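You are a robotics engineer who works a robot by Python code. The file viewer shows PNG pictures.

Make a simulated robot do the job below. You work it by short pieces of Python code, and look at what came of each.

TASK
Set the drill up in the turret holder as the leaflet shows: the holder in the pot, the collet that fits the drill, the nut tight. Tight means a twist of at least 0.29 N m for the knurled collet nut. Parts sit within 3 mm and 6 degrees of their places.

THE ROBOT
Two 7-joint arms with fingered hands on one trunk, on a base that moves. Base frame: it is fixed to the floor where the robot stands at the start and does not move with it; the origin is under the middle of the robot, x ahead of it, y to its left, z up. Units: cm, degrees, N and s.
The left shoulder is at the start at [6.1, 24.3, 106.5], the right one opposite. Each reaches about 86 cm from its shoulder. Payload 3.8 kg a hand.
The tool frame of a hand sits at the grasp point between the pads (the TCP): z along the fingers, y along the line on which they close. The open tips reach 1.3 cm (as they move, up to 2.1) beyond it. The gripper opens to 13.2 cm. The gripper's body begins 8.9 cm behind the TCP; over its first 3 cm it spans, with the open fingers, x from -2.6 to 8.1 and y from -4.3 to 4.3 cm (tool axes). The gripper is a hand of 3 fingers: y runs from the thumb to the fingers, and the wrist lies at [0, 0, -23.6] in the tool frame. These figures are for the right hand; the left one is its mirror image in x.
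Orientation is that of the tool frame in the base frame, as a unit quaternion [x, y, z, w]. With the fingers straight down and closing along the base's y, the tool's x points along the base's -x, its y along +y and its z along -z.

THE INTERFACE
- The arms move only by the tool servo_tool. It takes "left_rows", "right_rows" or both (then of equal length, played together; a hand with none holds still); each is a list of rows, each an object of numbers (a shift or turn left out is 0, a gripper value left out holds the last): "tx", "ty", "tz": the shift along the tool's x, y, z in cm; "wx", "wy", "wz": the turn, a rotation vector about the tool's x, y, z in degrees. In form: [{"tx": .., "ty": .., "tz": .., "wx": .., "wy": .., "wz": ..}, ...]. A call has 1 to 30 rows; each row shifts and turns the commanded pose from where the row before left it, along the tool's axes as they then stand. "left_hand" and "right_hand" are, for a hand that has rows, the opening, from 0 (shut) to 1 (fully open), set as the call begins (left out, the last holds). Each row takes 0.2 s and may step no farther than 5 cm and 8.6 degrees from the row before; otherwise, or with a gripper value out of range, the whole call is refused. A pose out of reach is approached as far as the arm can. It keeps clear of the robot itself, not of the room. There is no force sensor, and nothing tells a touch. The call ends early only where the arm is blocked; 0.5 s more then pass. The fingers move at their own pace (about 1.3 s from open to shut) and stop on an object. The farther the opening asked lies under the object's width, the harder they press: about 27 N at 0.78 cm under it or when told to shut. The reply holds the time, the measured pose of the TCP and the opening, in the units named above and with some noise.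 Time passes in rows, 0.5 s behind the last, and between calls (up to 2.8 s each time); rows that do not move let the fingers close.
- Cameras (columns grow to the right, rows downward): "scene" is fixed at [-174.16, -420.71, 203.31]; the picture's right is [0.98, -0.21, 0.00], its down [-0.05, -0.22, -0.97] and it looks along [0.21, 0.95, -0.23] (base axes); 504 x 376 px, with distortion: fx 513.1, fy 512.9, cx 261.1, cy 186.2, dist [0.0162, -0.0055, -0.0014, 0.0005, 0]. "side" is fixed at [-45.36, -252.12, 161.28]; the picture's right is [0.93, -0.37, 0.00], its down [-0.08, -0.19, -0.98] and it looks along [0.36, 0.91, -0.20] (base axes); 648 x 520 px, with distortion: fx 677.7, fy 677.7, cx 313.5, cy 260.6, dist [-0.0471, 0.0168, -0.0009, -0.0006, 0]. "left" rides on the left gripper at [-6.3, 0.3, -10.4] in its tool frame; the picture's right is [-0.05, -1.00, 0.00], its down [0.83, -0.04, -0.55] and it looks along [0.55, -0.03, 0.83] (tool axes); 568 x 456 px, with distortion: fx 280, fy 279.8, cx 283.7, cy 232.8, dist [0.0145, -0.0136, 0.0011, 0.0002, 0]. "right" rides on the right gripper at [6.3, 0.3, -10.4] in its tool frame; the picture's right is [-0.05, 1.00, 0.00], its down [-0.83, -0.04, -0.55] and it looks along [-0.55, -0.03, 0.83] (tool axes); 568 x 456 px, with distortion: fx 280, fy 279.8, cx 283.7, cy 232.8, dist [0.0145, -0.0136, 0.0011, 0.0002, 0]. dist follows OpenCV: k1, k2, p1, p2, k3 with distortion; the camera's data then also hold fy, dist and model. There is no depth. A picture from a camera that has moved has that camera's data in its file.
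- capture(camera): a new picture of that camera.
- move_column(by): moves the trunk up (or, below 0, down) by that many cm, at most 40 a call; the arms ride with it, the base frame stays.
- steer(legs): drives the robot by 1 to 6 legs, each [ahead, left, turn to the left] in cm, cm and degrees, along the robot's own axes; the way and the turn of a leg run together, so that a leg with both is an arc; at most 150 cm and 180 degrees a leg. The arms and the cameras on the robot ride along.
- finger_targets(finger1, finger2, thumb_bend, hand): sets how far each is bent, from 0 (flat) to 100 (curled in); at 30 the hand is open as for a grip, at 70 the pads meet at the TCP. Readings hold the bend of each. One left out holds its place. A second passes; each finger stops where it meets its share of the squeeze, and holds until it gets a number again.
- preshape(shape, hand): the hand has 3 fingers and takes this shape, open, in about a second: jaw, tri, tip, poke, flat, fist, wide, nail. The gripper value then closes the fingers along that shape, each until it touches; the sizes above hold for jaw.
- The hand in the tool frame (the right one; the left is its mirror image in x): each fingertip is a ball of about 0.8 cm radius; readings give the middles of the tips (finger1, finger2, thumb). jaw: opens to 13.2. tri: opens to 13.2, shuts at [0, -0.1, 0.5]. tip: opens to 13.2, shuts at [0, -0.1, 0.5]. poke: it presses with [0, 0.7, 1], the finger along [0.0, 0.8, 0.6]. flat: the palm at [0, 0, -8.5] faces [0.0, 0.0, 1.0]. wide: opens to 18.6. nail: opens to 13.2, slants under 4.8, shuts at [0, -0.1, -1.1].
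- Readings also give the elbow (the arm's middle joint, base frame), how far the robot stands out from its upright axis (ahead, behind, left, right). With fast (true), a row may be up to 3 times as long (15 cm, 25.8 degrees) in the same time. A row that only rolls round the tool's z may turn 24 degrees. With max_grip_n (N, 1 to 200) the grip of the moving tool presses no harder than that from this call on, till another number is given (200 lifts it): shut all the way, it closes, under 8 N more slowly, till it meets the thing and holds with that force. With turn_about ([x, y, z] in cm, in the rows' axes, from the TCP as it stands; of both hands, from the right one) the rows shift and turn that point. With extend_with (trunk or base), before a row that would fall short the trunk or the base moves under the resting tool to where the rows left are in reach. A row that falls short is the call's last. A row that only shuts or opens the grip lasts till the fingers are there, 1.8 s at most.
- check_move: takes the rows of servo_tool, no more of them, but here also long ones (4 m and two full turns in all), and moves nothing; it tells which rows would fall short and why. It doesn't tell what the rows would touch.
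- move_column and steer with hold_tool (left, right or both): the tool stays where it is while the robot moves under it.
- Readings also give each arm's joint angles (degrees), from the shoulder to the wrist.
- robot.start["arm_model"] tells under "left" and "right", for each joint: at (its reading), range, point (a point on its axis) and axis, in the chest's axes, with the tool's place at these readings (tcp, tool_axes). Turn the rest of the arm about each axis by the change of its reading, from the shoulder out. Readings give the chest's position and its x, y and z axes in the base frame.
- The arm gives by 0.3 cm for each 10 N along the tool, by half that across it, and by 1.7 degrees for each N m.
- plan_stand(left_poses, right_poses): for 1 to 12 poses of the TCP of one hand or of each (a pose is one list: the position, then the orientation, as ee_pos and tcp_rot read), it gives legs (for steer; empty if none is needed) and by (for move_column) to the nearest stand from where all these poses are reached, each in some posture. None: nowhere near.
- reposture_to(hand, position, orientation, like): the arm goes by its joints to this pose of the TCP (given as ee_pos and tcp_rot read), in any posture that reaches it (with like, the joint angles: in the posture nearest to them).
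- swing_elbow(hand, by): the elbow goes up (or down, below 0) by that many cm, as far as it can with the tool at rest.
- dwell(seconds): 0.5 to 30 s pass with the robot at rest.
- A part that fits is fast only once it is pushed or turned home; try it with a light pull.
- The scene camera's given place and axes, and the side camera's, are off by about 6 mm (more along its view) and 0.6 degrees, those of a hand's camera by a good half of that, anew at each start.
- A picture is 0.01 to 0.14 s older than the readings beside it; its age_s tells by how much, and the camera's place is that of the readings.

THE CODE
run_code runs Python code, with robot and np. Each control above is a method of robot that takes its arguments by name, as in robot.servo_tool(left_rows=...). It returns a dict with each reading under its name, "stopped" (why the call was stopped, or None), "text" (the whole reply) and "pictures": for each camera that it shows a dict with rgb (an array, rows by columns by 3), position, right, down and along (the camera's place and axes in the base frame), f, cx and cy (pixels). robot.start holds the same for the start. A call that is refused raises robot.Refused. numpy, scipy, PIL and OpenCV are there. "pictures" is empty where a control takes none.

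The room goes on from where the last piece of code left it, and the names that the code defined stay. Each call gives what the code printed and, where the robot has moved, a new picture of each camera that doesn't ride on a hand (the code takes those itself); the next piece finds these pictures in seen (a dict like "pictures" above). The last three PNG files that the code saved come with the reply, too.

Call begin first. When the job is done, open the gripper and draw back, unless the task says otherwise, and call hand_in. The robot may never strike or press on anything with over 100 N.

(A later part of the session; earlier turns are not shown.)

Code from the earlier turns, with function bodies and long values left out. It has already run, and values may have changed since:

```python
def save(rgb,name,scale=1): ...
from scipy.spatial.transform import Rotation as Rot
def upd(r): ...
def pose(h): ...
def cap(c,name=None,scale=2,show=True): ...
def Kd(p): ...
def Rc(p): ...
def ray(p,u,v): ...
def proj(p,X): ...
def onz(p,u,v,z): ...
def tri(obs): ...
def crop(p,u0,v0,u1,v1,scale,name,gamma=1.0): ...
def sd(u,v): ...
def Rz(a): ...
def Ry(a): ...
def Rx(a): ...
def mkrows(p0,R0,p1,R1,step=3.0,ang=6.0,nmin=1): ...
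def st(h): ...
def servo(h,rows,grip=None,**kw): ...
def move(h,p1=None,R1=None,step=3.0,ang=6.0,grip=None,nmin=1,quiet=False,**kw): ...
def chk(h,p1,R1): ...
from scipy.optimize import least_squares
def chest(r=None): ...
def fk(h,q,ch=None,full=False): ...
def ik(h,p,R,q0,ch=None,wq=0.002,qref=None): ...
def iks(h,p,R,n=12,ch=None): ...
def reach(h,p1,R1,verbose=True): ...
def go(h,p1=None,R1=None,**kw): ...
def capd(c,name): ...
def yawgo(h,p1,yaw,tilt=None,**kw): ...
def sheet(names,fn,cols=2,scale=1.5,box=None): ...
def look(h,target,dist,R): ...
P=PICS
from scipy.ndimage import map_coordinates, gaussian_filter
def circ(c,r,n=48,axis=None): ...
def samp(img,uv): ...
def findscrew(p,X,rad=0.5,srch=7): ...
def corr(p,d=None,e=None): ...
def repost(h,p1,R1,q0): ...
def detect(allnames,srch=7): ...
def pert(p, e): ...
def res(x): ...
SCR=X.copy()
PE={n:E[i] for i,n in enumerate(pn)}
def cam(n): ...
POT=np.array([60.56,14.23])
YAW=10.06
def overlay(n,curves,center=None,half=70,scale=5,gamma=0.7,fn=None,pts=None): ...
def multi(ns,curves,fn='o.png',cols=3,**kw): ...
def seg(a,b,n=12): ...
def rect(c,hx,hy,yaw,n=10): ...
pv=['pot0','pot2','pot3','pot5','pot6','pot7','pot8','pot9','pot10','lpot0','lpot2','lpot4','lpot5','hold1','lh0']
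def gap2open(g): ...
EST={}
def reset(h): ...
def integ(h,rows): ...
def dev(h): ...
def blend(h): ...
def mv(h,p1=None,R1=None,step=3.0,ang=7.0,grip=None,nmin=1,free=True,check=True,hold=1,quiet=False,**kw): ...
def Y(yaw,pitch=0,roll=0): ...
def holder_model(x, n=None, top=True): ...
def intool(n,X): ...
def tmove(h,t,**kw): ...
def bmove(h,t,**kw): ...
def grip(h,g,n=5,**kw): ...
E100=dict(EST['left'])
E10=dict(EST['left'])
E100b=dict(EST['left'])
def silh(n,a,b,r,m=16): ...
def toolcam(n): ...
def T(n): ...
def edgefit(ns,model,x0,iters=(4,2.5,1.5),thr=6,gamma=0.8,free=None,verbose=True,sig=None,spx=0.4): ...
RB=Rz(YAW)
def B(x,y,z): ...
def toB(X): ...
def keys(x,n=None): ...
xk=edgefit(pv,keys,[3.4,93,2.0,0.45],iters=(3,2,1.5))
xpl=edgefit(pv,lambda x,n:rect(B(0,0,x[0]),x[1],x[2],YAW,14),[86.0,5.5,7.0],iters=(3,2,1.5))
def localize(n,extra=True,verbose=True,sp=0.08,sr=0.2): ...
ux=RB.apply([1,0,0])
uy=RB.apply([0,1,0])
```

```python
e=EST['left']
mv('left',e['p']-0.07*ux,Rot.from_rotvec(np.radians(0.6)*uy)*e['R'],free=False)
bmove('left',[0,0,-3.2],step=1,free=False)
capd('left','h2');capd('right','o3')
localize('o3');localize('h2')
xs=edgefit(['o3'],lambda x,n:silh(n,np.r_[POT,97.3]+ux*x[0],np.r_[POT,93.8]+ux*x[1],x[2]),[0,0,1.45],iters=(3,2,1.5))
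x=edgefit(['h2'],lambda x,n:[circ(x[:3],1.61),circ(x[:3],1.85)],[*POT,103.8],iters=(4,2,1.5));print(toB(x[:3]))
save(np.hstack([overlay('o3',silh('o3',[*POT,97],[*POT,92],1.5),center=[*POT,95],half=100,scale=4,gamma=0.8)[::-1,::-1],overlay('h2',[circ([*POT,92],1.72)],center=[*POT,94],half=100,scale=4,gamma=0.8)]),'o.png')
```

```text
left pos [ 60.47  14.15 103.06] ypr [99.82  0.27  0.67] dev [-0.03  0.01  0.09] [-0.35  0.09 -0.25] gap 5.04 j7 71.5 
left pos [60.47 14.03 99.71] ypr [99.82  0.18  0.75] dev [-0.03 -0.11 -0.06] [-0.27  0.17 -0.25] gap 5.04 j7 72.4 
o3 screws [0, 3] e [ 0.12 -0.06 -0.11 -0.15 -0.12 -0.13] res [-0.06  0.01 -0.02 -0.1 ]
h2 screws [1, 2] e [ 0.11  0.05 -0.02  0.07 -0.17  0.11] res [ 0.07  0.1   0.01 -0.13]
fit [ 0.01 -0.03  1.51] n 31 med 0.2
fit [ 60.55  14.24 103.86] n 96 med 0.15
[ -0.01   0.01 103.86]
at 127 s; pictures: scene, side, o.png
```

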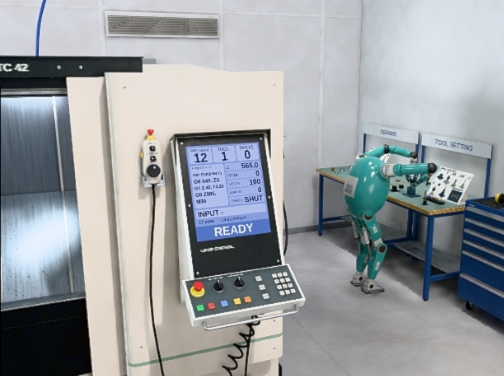

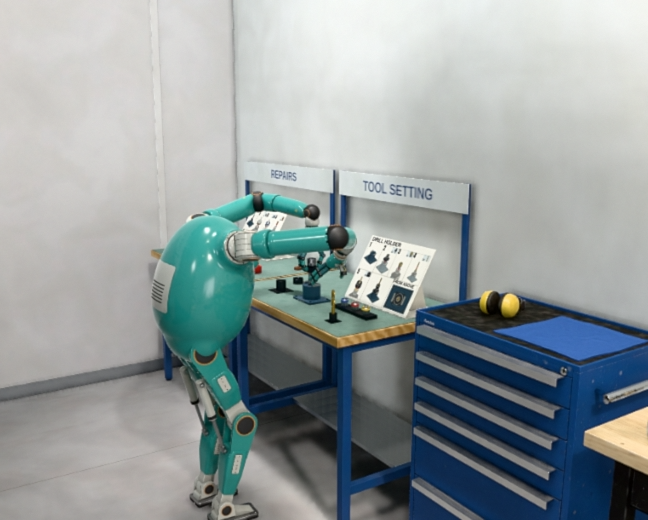

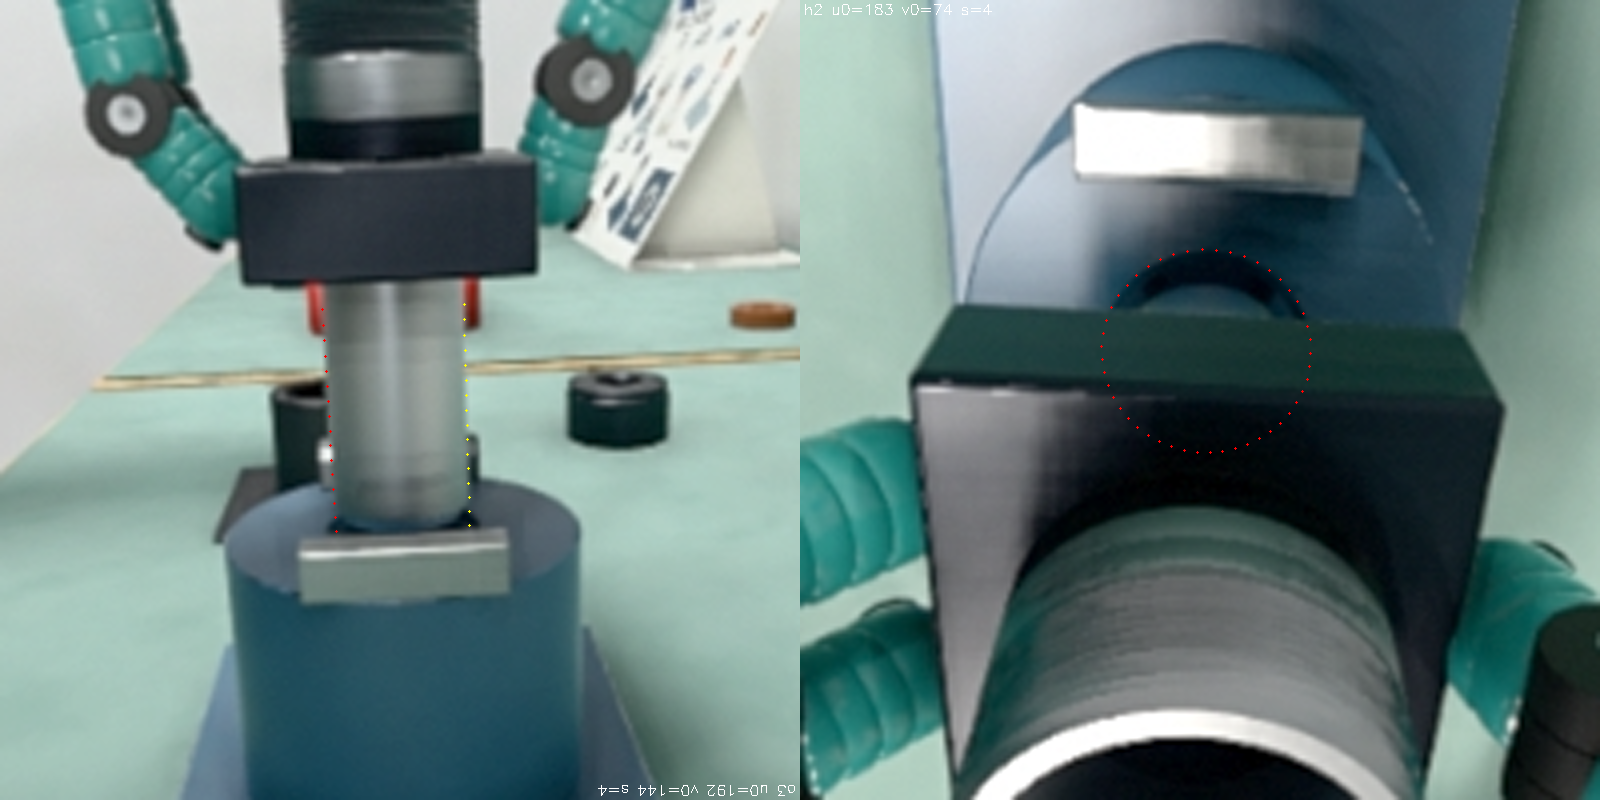

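```python
def ringz(n):
    return edgefit([T(n)],lambda x,n:[circ(x[:3],1.61),circ(x[:3],1.85)],[0,0,-4.0],iters=(6,3,1.5),verbose=False)
tot=0
for dz in [0.6,0.5,0.5,0.8,1.0,1.0,0.5]:
    bmove('left',[0,0,-dz],step=0.3,free=False,check=False);tot+=dz
    P['tmp']=dict(cap('left',show=False),cam='left');rz=ringz('tmp');print('   tot',round(tot,2),'ring in tool',rz)
    if dev('left')[0][2]>0.3 or rz[2]<-4.2: print('resistance');break
capd('left','h3');capd('right','o4');localize('o4');localize('h3')
save(np.hstack([overlay('o4',[circ([*POT,92],4)],center=[*POT,95],half=100,scale=4,gamma=0.8)[::-1,::-1],overlay('h3',[circ([*POT,92],1.72)],center=[*POT,94],half=100,scale=4,gamma=0.8)]),'o.png')
```

```text
left pos [60.51 14.08 99.21] ypr [99.82  0.18  0.75] dev [ 0.01 -0.06  0.04] [-0.27  0.17 -0.25] gap 5.04 j7 72.7 
   tot 0.6 ring in tool [-0.05  0.01 -4.  ]
left pos [60.47 13.95 98.77] ypr [99.98  0.25  0.84] dev [-0.03 -0.19  0.1 ] [-0.36  0.25 -0.08] gap 5.04 j7 72.8 
   tot 1.1 ring in tool [ 0.04  0.01 -3.96]
left pos [60.48 14.09 98.25] ypr [99.98  0.27  0.67] dev [-0.02 -0.05  0.08] [-0.35  0.09 -0.08] gap 5.04 j7 73.0 
   tot 1.6 ring in tool [ 0.04  0.01 -3.96]
left pos [60.48 14.21 97.39] ypr [99.82  0.03  0.57] dev [-0.02  0.07  0.02] [-0.1   0.03 -0.25] gap 5.04 j7 73.2 
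   tot 2.4 ring in tool [ 0.02  0.01 -3.96]
left pos [60.46 14.14 96.34] ypr [99.82  0.11  0.66] dev [-0.04  0.   -0.03] [-0.19  0.1  -0.25] gap 5.04 j7 73.1 
   tot 3.4 ring in tool [-0.02  0.   -3.97]
left pos [60.42 14.19 95.26] ypr [99.82  0.03  0.57] dev [-0.08  0.05 -0.11] [-0.1   0.03 -0.25] gap 5.04 j7 73.4 
   tot 4.4 ring in tool [ 0.02  0.   -3.95]
left pos [60.48 14.13 94.85] ypr [99.82  0.03  0.57] dev [-0.02 -0.01 -0.02] [-0.1   0.03 -0.25] gap 5.04 j7 73.5 
   tot 4.9 ring in tool [ 0.04 -0.01 -3.93]
o4 screws [0, 3] e [-0.03 -0.06  0.02 -0.06  0.06  0.01] res [ 0.12  0.02 -0.09 -0.01]
h3 screws [1, 2] e [-0.01  0.06  0.02  0.07  0.02  0.23] res [-0.03  0.1   0.03 -0.12]
at 135 s; pictures: scene, side, o.png
```

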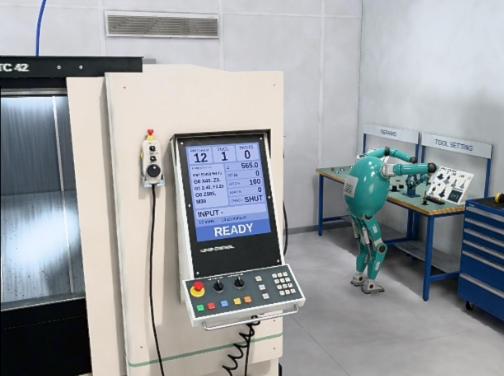

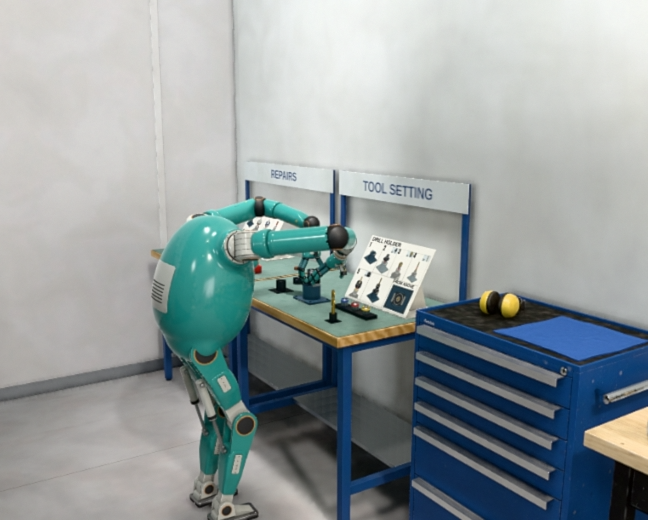

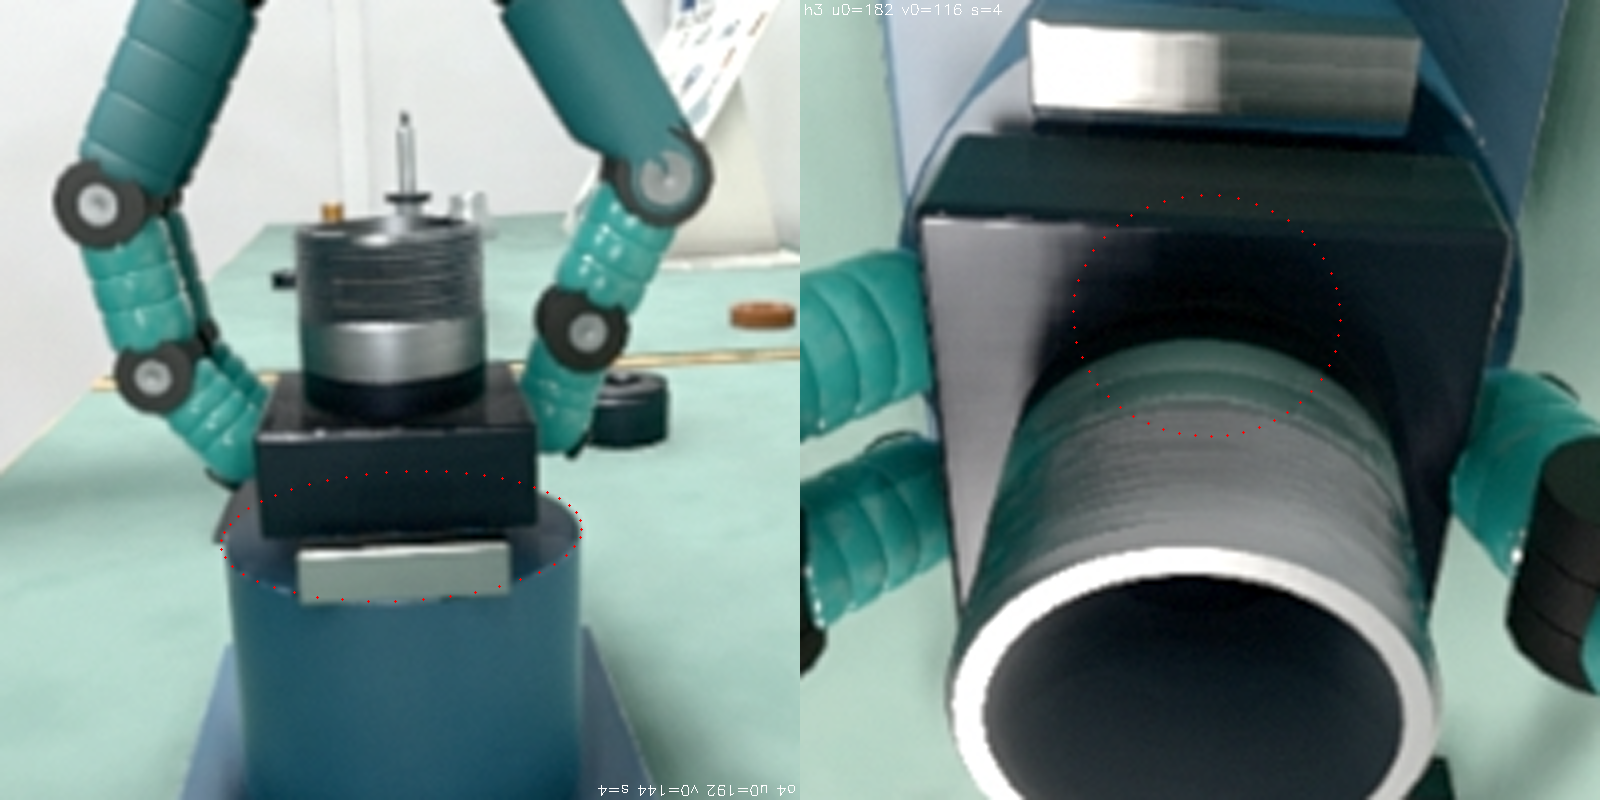

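```python
for dz in [0.4,0.4,0.3,0.2,0.2,0.2]:
    bmove('left',[0,0,-dz],step=0.2,free=False,check=False);tot+=dz
    capd('left','tmp');rz=ringz('tmp');localize('tmp',verbose=False)
    x=edgefit(['tmp'],lambda x,n:[circ(x[:3],1.61),circ(x[:3],1.85)],[*POT,pose('left')[0][2]-rz[2]],iters=(4,2,1.5),verbose=False)
    print('   tot',round(tot,2),'ring in tool',rz,'ring',toB(x))
    if dev('left')[0][2]>0.3 or rz[2]<-4.25: print('resistance');break
capd('left','h4');capd('right','o5');localize('o5');localize('h4')
save(np.hstack([overlay('o5',[circ([*POT,92],4)],center=[*POT,95],half=100,scale=4,gamma=0.7)[::-1,::-1],overlay('h4',[circ([*POT,92],1.72)],center=[*POT,94],half=100,scale=4,gamma=0.7)]),'o.png')
```

```text
left pos [60.41 14.1  94.54] ypr [99.98  0.19  0.59] dev [-0.09 -0.04  0.07] [-0.26  0.01 -0.09] gap 5.04 j7 73.7 
   tot 5.3 ring in tool [ 0.02 -0.02 -3.93] ring [-0.07 -0.04 98.49]
left pos [60.53 14.15 94.  ] ypr [99.98  0.19  0.59] dev [ 0.03  0.01 -0.07] [-0.26  0.01 -0.09] gap 5.04 j7 73.8 
   tot 5.7 ring in tool [-0.   -0.02 -3.93] ring [ 0.   -0.31 97.72]
left pos [60.61 14.14 93.95] ypr [99.98  0.28  0.51] dev [0.11 0.   0.18] [-0.33 -0.08 -0.08] gap 5.04 j7 73.8 
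   tot 6.0 ring in tool [-0.07 -0.06 -3.95] ring [-0.04  0.05 98.01]
left pos [60.59 14.14 93.94] ypr [99.91  0.3   0.35] dev [0.09 0.   0.37] [-0.32 -0.24 -0.16] gap 5.0 j7 73.9 
   tot 6.2 ring in tool [-0.05 -0.07 -3.98] ring [-0.03  0.05 98.01]
resistance
o5 screws [0, 3] e [-0.02 -0.07  0.02 -0.07  0.06  0.01] res [ 0.14  0.02 -0.11 -0.01]
h4 screws [1, 2] e [ 0.1   0.09  0.06  0.11 -0.09  0.12] res [-0.04  0.08  0.1  -0.09]
at 141 s; pictures: scene, side, o.png
```

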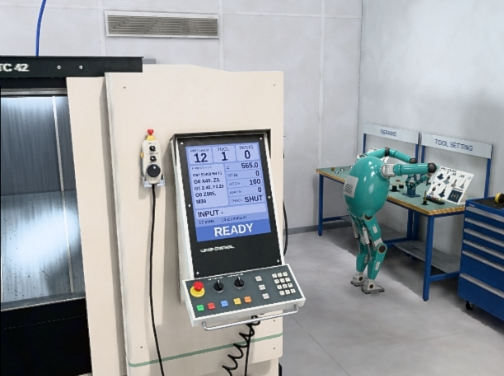

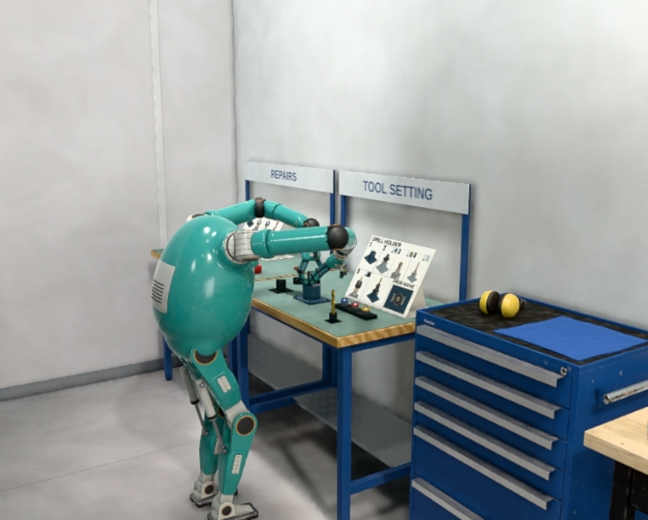

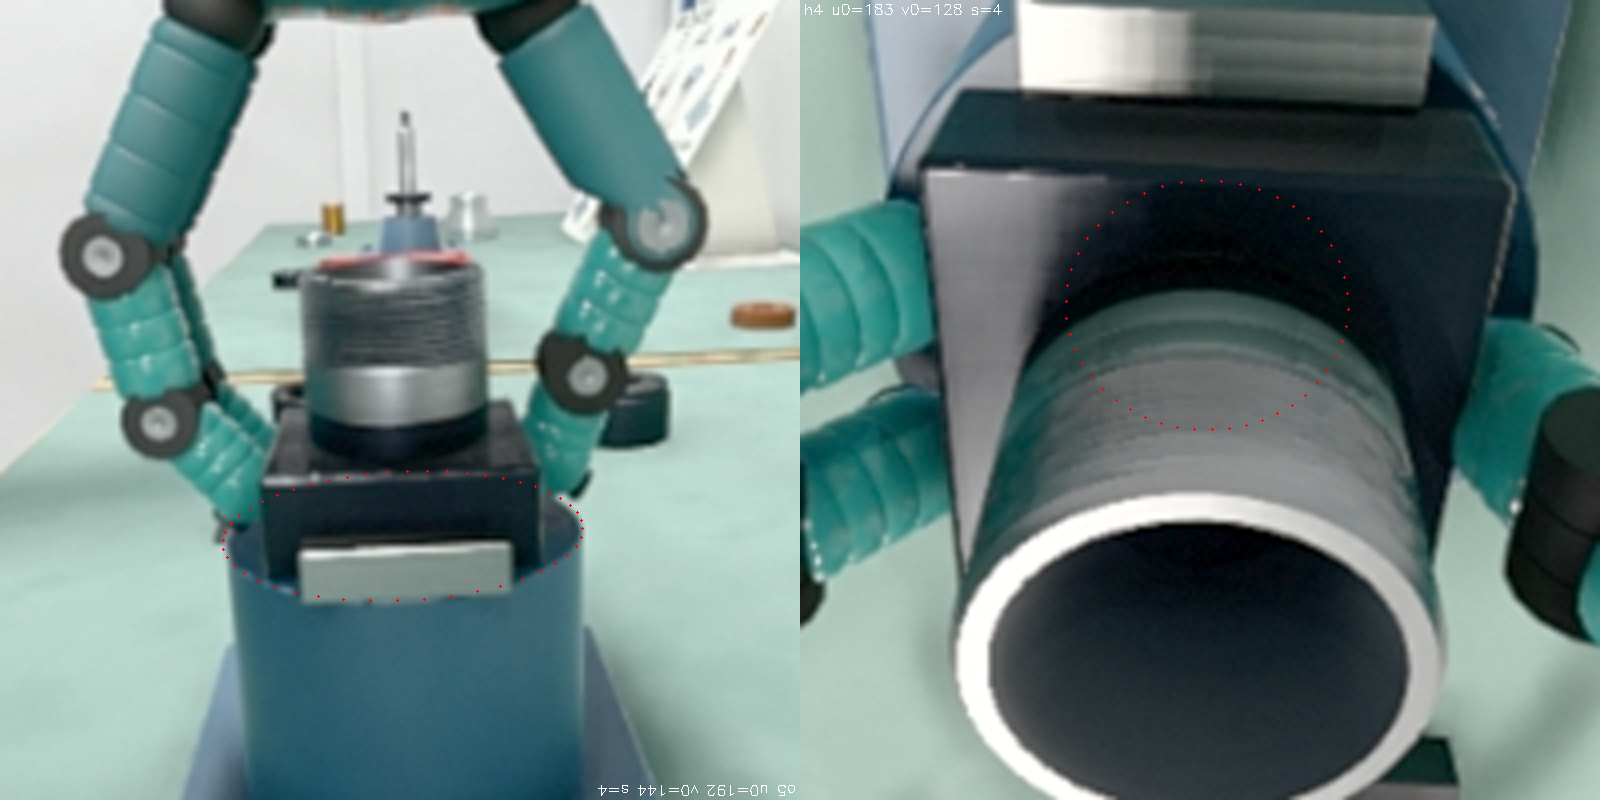

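```python
def face(x,n=None): # near face of flange: x=[dx,zbot,ztop,half]
    return [seg(B(x[0]-2.6,-2.75,x[1]),B(x[0]-2.1,-2.75,x[1]),5),seg(B(x[0]+2.1,-2.75,x[1]),B(x[0]+2.6,-2.75,x[1]),5),seg(B(x[0]-2.5,-2.75,x[2]),B(x[0]+2.5,-2.75,x[2])),
            seg(B(x[0]-x[3],-2.75,x[1]+.2),B(x[0]-x[3],-2.75,x[2]-.2)),seg(B(x[0]+x[3],-2.75,x[1]+.2),B(x[0]+x[3],-2.75,x[2]-.2))]
xa=edgefit(['o3'],face,[0,98.0,100.2,2.75],iters=(3,2,1.5),gamma=0.5,thr=3)
xb5=edgefit(['o5'],face,[0,92.1,94.3,2.75],iters=(3,2,1.5),gamma=0.5,thr=3)
save(np.hstack([overlay('o3',face(xa),half=50,scale=8,gamma=0.5)[::-1,::-1],overlay('o5',face(xb5)+[circ([*POT,92],3.97,100)],half=50,scale=8,gamma=0.5)[::-1,::-1]]),'o.png')
```

```text
fit [ -0.05  97.94 100.16   2.75] n 46 med 0.14
fit [-0.02 91.95 94.19  2.73] n 44 med 0.31
at 141 s; pictures: o.png
```

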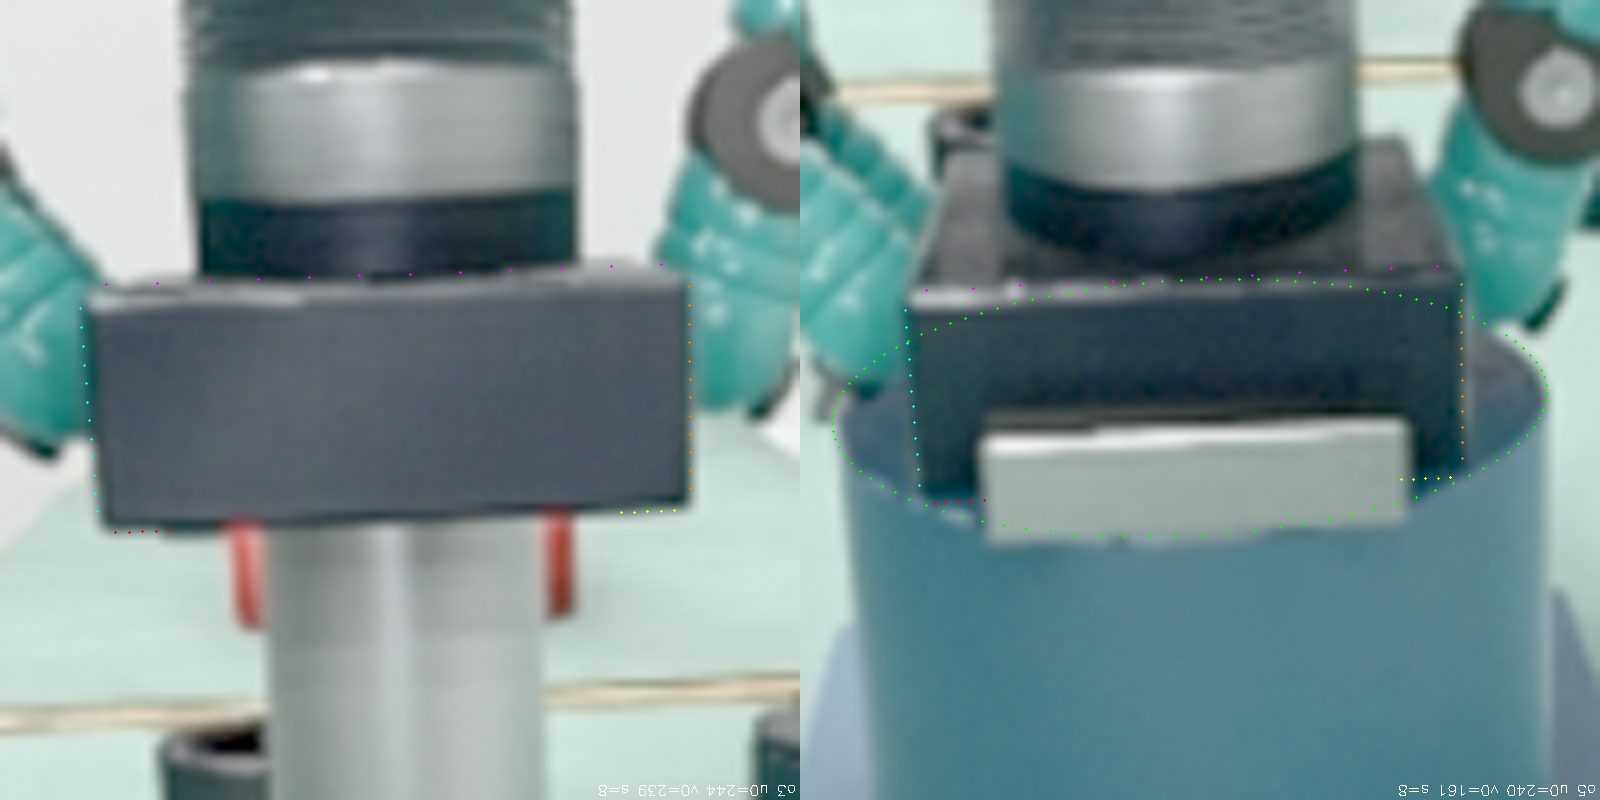

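```python
bmove('left',[0,0,0.25],free=False,check=False)
grip('left',gap2open(8.5),5)
bmove('left',[0,0,10],step=2)
grip('left',1.0,4)
capd('left','h5');localize('h5')
x=edgefit(['h5'],lambda x,n:[circ(x[:3],1.61),circ(x[:3],1.85)],[*POT,97.9],iters=(4,2,1.5));print(toB(x))
capd('right','o6');localize('o6')
mv('left',[57,30,108],Y(100))
mv('right',[63,-3,106],Y(100,-15))
YC=np.array([70.5,-19.0]);DR=np.array([56.3,-19.1])
cn=[]
for i,(yaw,pp) in enumerate([(100,[69,-14,100]),(150,[70.5,-19,98]),(190,[70.5,-19,96]),(250,[70.5,-19,98])]):
    mv('right',pp,Y(yaw))
    capd('right','col%d'%i);cn.append('col%d'%i)
sheet(cn,'sheet.png',2,1.5)
```

```text
left pos [60.58 14.13 93.94] ypr [99.98  0.29  0.35] dev [ 0.08 -0.01  0.12] [-0.32 -0.24 -0.08] gap 4.98 j7 73.9 
left gap 8.17 tips [[-1.23, 5.01, 0.57], [1.19, 5.02, 0.49], [0.05, -5.07, 0.38]] bend [44.0, 45.0, 45.0] dev [-0.18 -0.14  0.07] [-0.35  0.09 -0.25]
left pos [ 60.55  14.21 103.75] ypr [99.98  0.35  0.6 ] dev [ 0.05  0.07 -0.07] [-0.42 -0.   -0.08] gap 8.17 j7 71.3 
left gap 13.17 tips [[-1.2, 7.38, 0.55], [1.19, 7.38, 0.6], [-0.03, -7.45, 0.45]] bend [30.0, 30.0, 29.0] dev [ 0.02  0.02 -0.03] [-0.2  -0.   -0.04]
h5 screws [0, 1, 2, 3] e [ 0.01  0.06  0.04  0.09 -0.03  0.07] res [-0.01  0.02  0.01  0.04  0.03 -0.14 -0.01  0.08]
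fit [60.51 14.23 98.07] n 85 med 0.1
[-0.04  0.01 98.07]
o6 screws [0, 3] e [ 0.03 -0.04 -0.03 -0.07 -0.01 -0.05] res [ 0.02  0.01 -0.04 -0.04]
left pos [ 56.96  29.84 108.24] ypr [99.98  0.06  0.25] dev [-0.04 -0.16  0.24] [-0.1   0.24 -0.02] gap 13.17 j7 58.9 
right pos [ 63.04  -3.06 106.19] ypr [ 99.65 -15.27   0.1 ] dev [ 0.04 -0.06  0.19] [ 0.25  0.14 -0.32] gap 13.18 j7 53.2 
right pos [ 69.21 -13.82  99.91] ypr [100.14  -0.16  -0.01] dev [ 0.21  0.18 -0.09] [0.16 0.01 0.14] gap 13.18 j7 42.1 
right pos [ 70.45 -19.14  97.96] ypr [149.98  -0.22   0.06] dev [-0.05 -0.14 -0.04] [ 0.06  0.22 -0.02] gap 13.18 j7 -14.8 
right pos [ 70.44 -18.94  96.  ] ypr [-169.9     0.33    0.14] dev [-0.06  0.06  0.  ] [-0.08 -0.35  0.1 ] gap 13.18 j7 -53.9 
right pos [ 70.52 -19.03  97.99] ypr [-109.79    0.06    0.32] dev [ 0.02 -0.03 -0.01] [-0.06 -0.32  0.21] gap 13.18 j7 -114.1
at 162 s; pictures: scene, side, sheet.png
```

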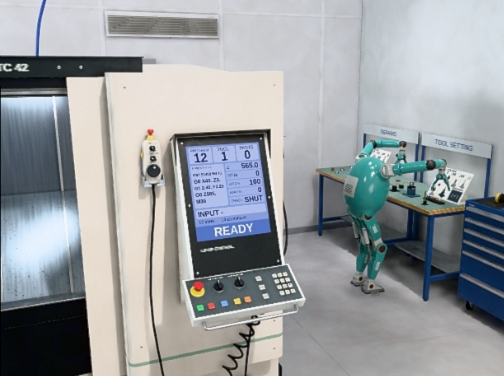

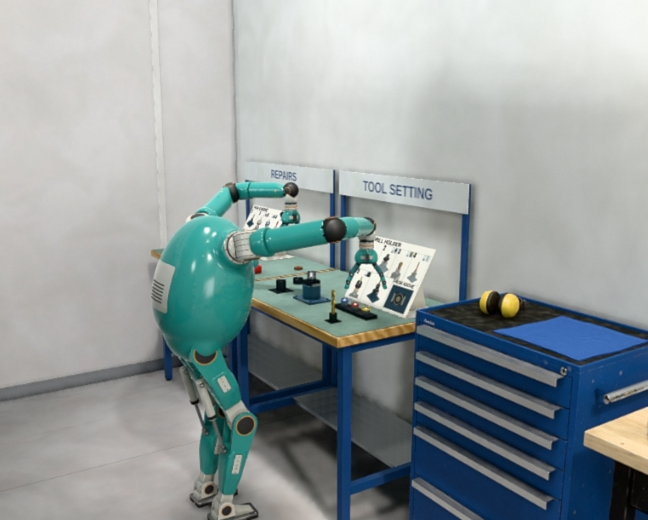

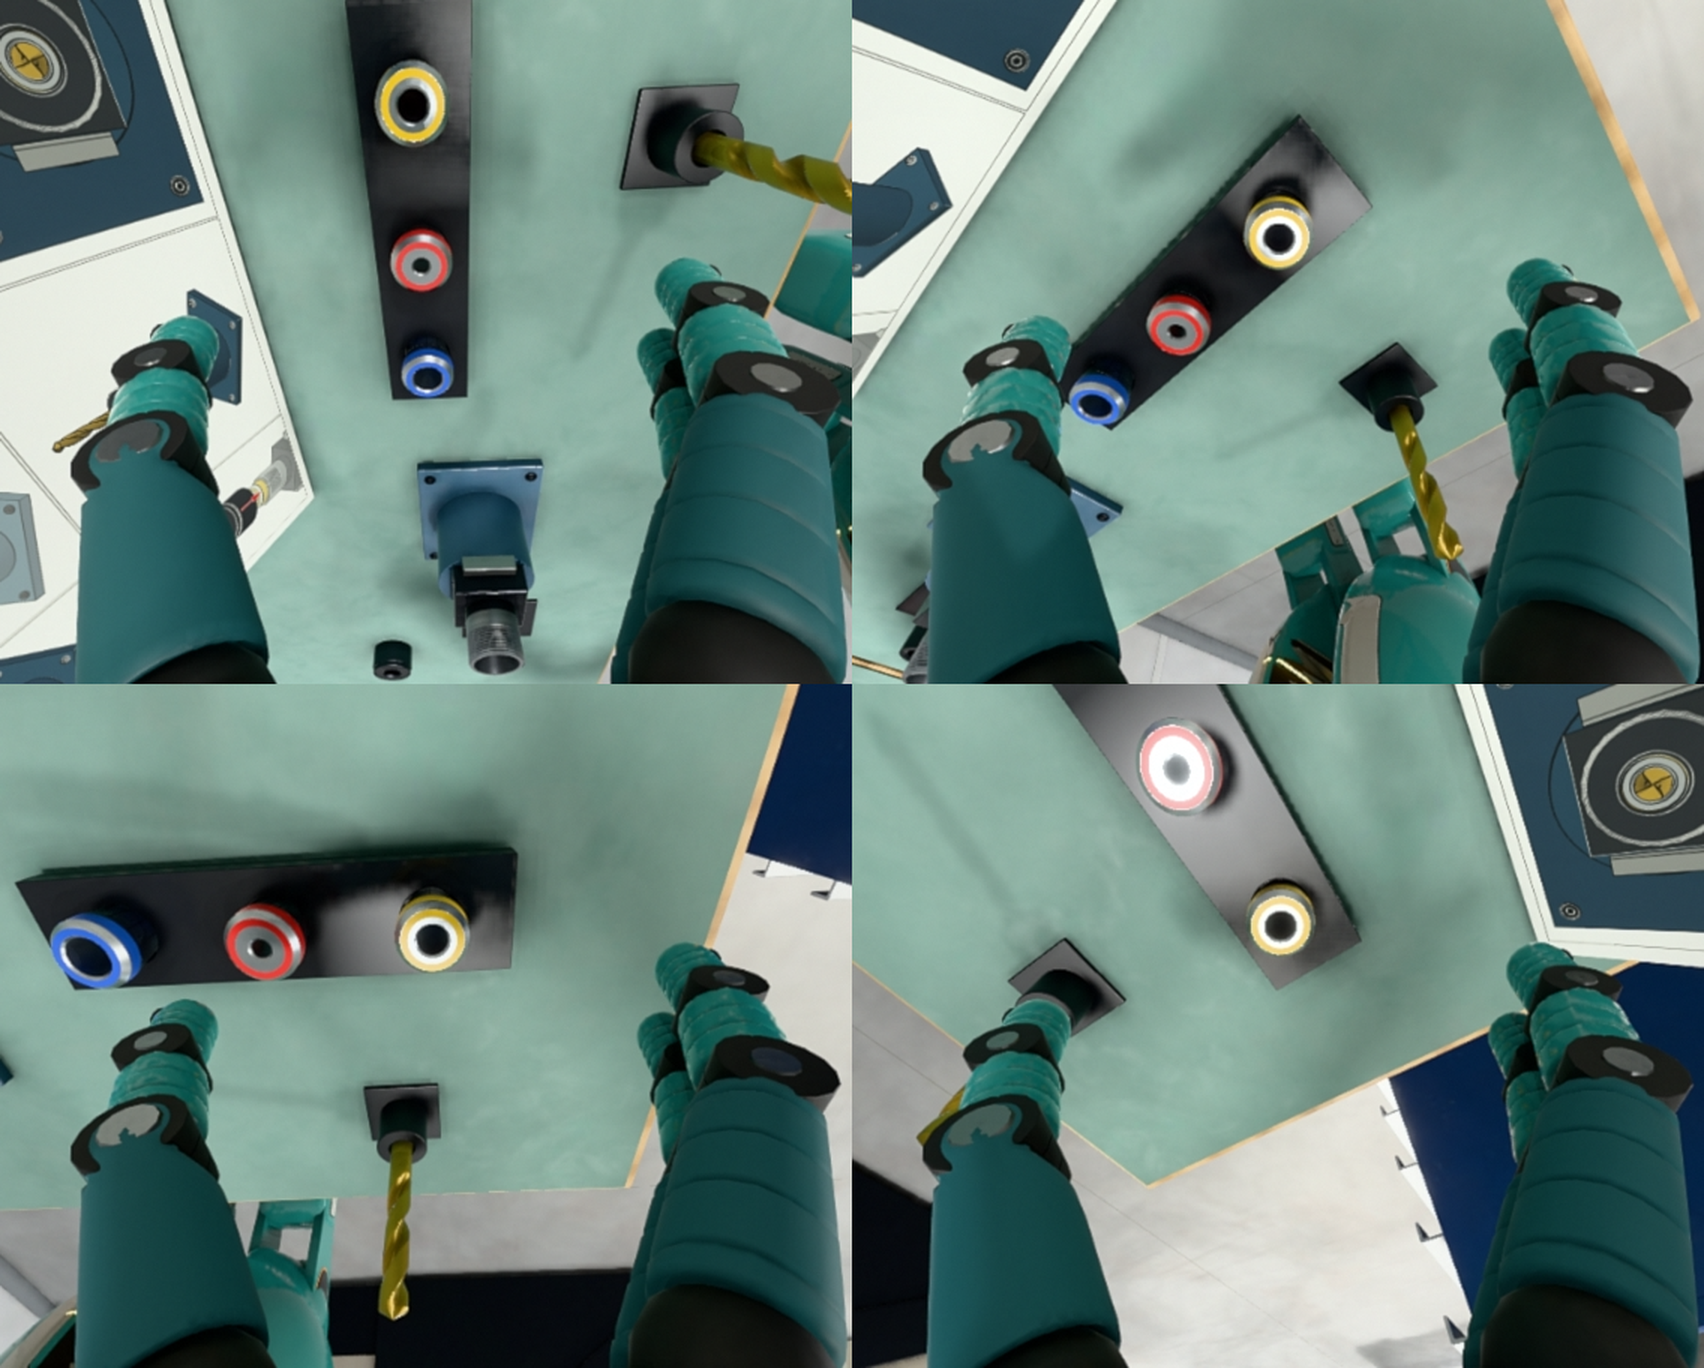

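```python
localize('col0')
cpx={'y':[(412,104),(1279-852,237),(432,940-684),(1280-852,927-684)],'r':[(421,265),(1177-852,331),(260,948-684),(1176-852,768-684)],'b':[(427,378),(1097-852,403),(89,954-684)]}
COL={}
for k,r0 in [('y',0.65),('r',0.35),('b',0.9)]:
    X,_=tri([(cam(n),u/1.5,v/1.5) for n,(u,v) in zip(cn,cpx[k])]);print(k,X,_)
    COL[k]=edgefit(cn[:len(cpx[k])]+['r4'],lambda x,n:[circ(x[:3],x[3],32)],[*X,r0],iters=(3,2,1.5))
y=COL['y']
dtip,_=tri([(cam('col1'),(1452-852)/1.5,558/1.5),(cam('col2'),395/1.5,(1317-684)/1.5),(cam('r0'),389/2,679/2)]);print(dtip,_)
dst=edgefit(['col0','col1','col2','r1'],lambda x,n:[circ(x[:3],x[3],32)],[56.3,-19.1,88.5,1.5],iters=(4,3,2,1.5),gamma=0.5)
dd=edgefit(['col0','col1','col2','r1','r0'],lambda x,n:silh(n,[x[0],x[1],89.2],[x[2],x[3],96.5],x[4],30),[dst[0],dst[1],dtip[0],dtip[1],0.6],iters=(4,3,2,1.5))
ims=[overlay(n,[circ(y[:3],y[3],24),circ(y[:3],1.25,24)],half=35,scale=6) for n in cn]
ims2=[overlay(n,silh(n,[dd[0],dd[1],89.2],[dd[2],dd[3],96.5],dd[4],20)+[circ(dst[:3],dst[3])],half=70,scale=3) for n in ['col0','col1','col2','r1']]
save(np.vstack([np.hstack(ims),np.hstack(ims2)]),'o.png')
```

```text
col0 screws [0, 3] e [ 0.02 -0.   -0.02 -0.06  0.03 -0.11] res [-0.04  0.13  0.01 -0.15]
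y [ 70.44 -19.1   89.  ] [0.04, 0.06, 0.05, 0.06]
fit [ 70.48 -19.07  89.19   0.71] n 130 med 0.45
r [ 69.11 -11.62  88.9 ] [0.01, 0.08, 0.05, 0.1]
fit [ 69.19 -11.74  89.17   0.42] n 139 med 0.37
b [67.76 -3.97 88.73] [0.1, 0.12, 0.02]
fit [67.87 -4.25 89.22  0.91] n 128 med 0.29
[ 56.22 -19.08  97.8 ] [0.14, 0.09, 0.22]
fit [ 56.3  -19.01  88.39   1.57] n 105 med 0.32
fit [ 56.29 -18.98  56.43 -19.     0.61] n 225 med 0.32
at 162 s; pictures: o.png
```

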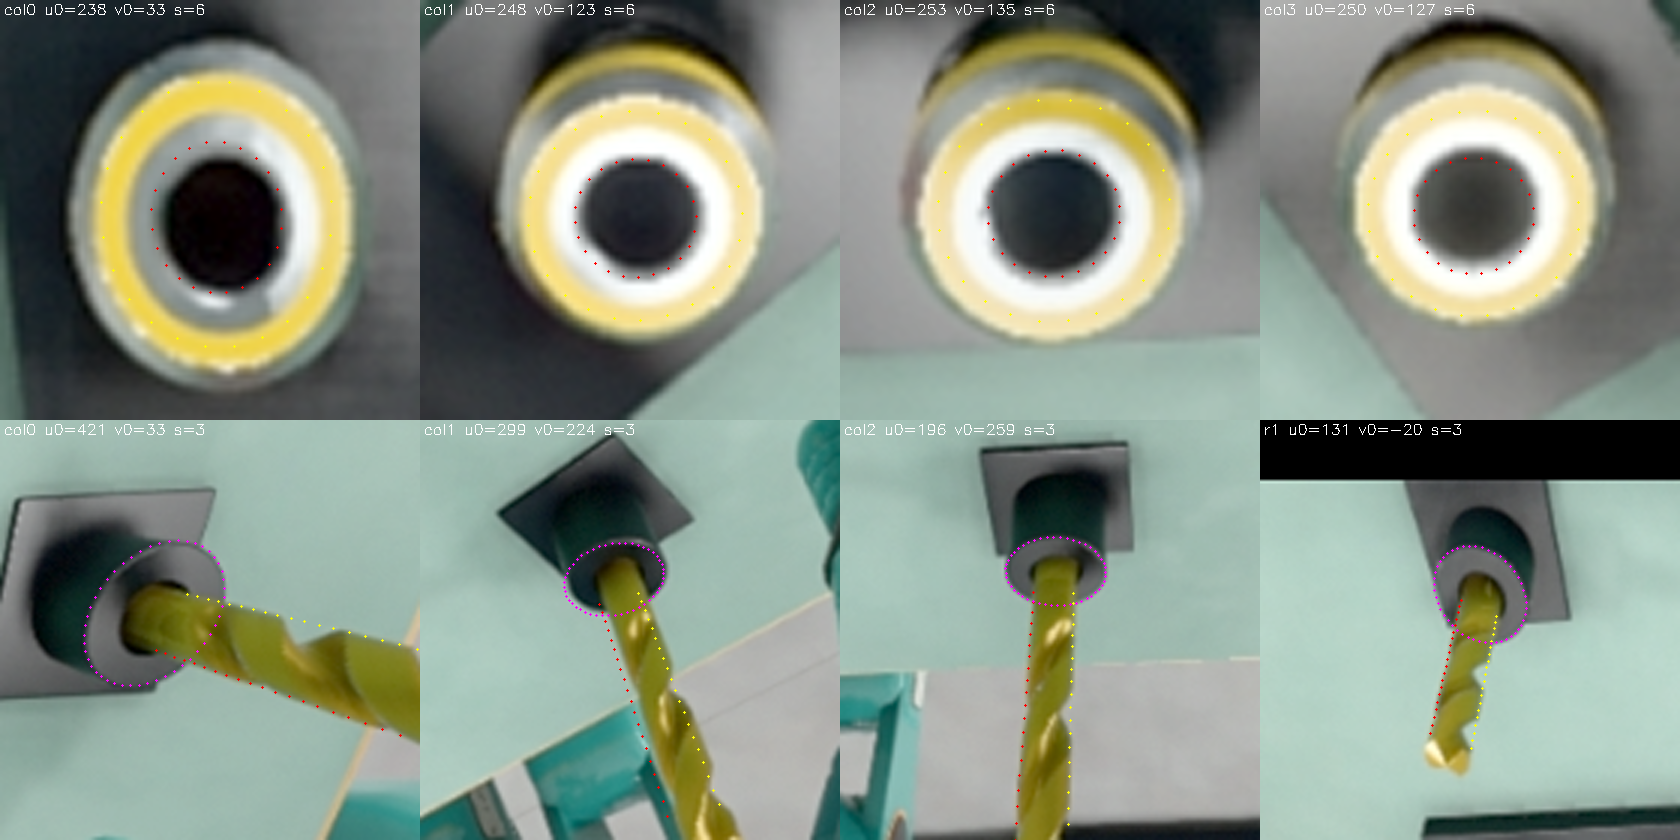

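```python
mv('right',[68,-17,103],Y(190))
ims=[]
for sh in ['tri','tip','jaw']:
    r=upd(robot.preshape(shape=sh,hand='right'));print(sh,r['right_fingertips'])
    for g in [0.25,0.1]:
        grip('right',g,5)
        P['tmp']=cap('right',show=False);ims.append(P['tmp']['rgb'][100:400,84:484])
save(np.vstack([np.hstack(ims[0::2]),np.hstack(ims[1::2])]),'a.png',1.4)
```

```text
right pos [ 68.05 -17.04 102.96] ypr [-170.36   -0.32   -0.26] dev [ 0.05 -0.04 -0.04] [ 0.2   0.36 -0.36] gap 13.18 j7 -49.7 
tri [[1.23, 7.41, 0.39], [-1.27, 7.39, 0.47], [0.02, -7.46, 0.39]]
right gap 3.48 tips [[1.14, 2.43, 0.52], [-1.21, 2.49, 0.45], [0.02, -2.58, 0.33]] bend [61.0, 61.0, 59.0] dev [ 0.   -0.01 -0.01] [0.04 0.34 0.12]
right gap 1.28 tips [[1.19, 1.32, 0.47], [-1.21, 1.46, 0.44], [0.04, -1.61, 0.41]] bend [66.0, 66.0, 66.0] dev [ 0.   -0.01 -0.01] [0.04 0.34 0.12]
tip [[1.11, 7.24, 0.66], [-1.2, 7.18, 0.64], [-0.06, -7.31, 0.48]]
right gap 3.3 tips [[1.19, 2.39, 0.5], [-1.25, 2.56, 0.55], [-0.03, -2.5, 0.44]] bend [60.0, 60.0, 60.0] dev [ 0.   -0.01 -0.01] [0.04 0.34 0.12]
right gap 1.29 tips [[1.24, 1.5, 0.43], [-1.17, 1.48, 0.5], [0.01, -1.63, 0.37]] bend [66.0, 66.0, 66.0] dev [ 0.   -0.01 -0.01] [0.04 0.34 0.12]
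jaw [[1.22, 7.17, 0.61], [-1.14, 7.23, 0.59], [0.11, -7.35, 0.52]]
right gap 3.3 tips [[1.2, 2.42, 0.52], [-1.19, 2.32, 0.5], [-0.02, -2.52, 0.35]] bend [60.0, 60.0, 60.0] dev [ 0.   -0.01 -0.01] [0.04 0.34 0.12]
right gap 1.46 tips [[1.15, 1.35, 0.48], [-1.17, 1.41, 0.5], [0.0, -1.68, 0.35]] bend [66.0, 66.0, 65.0] dev [ 0.   -0.01 -0.01] [0.04 0.34 0.12]
at 181 s; pictures: scene, side, a.png
```

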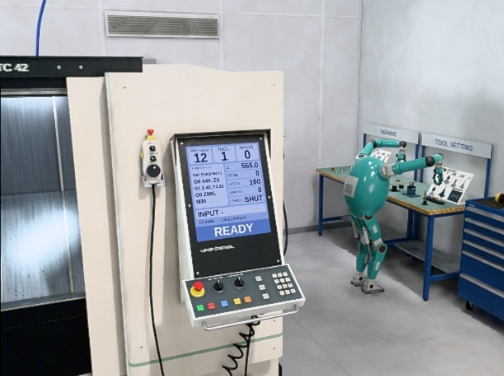

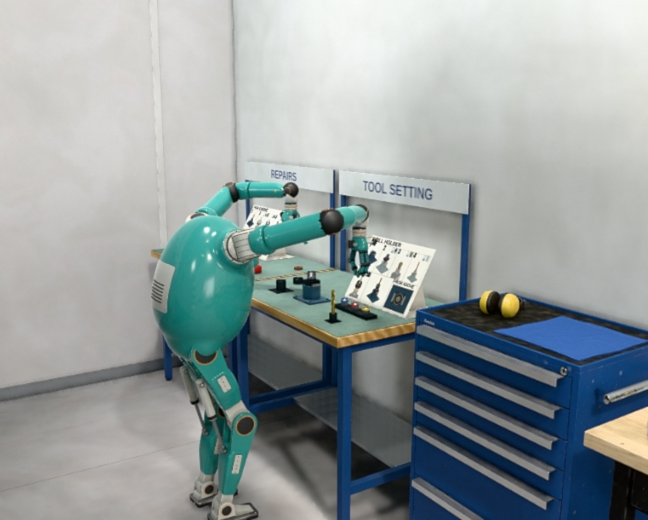

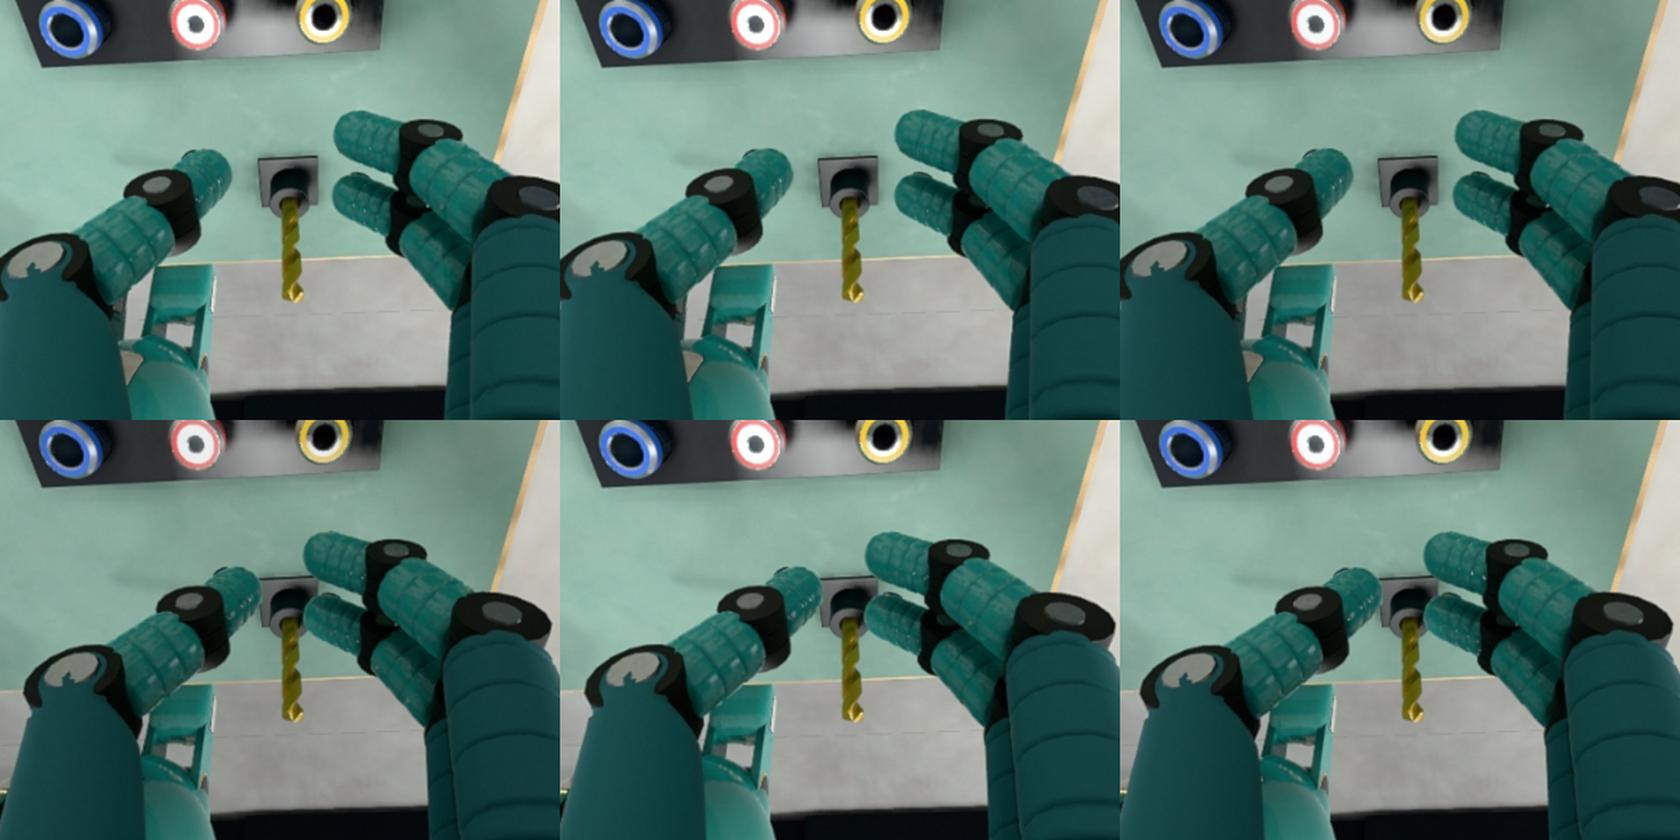

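```python
grip('right',gap2open(6.5),4)
Rv=Y(150,-30)
pv_=np.array([*y[:2],89.])-Rv.apply([0,0,6.0])+[0,0,1.0];print(pv_)
mv('right',pv_+[0,0,4],Rv);mv('right',pv_,Rv)
capd('right','col4')
yy=y[:2]
cs=[circ([*yy,89.2],1.35),circ([*yy,88.9],1.65),circ([*yy,88.3],1.65),circ([*yy,86.5],1.4)]
save(np.hstack([overlay('col4',[],center=[*yy,88],half=60,scale=7,gamma=0.55)[::-1,::-1],overlay('col4',cs,center=[*yy,88],half=60,scale=7,gamma=0.55)[::-1,::-1]]),'o.png')
```

```text
right gap 6.44 tips [[1.22, 3.97, 0.48], [-1.21, 4.02, 0.48], [-0.02, -4.14, 0.42]] bend [50.0, 50.0, 50.0] dev [ 0.01 -0.01 -0.01] [0.04 0.34 0.12]
[ 73.08 -20.57  95.2 ]
right pos [ 73.05 -20.55  99.33] ypr [150.03 -30.03  -0.12] dev [-0.03  0.02  0.13] [ 0.11 -0.03 -0.03] gap 6.42 j7 -45.9 
right pos [ 73.12 -20.63  95.08] ypr [150.12 -30.01  -0.03] dev [ 0.04 -0.06 -0.12] [ 0.03 -0.01  0.11] gap 6.42 j7 -47.5
at 186 s; pictures: scene, side, o.png
```

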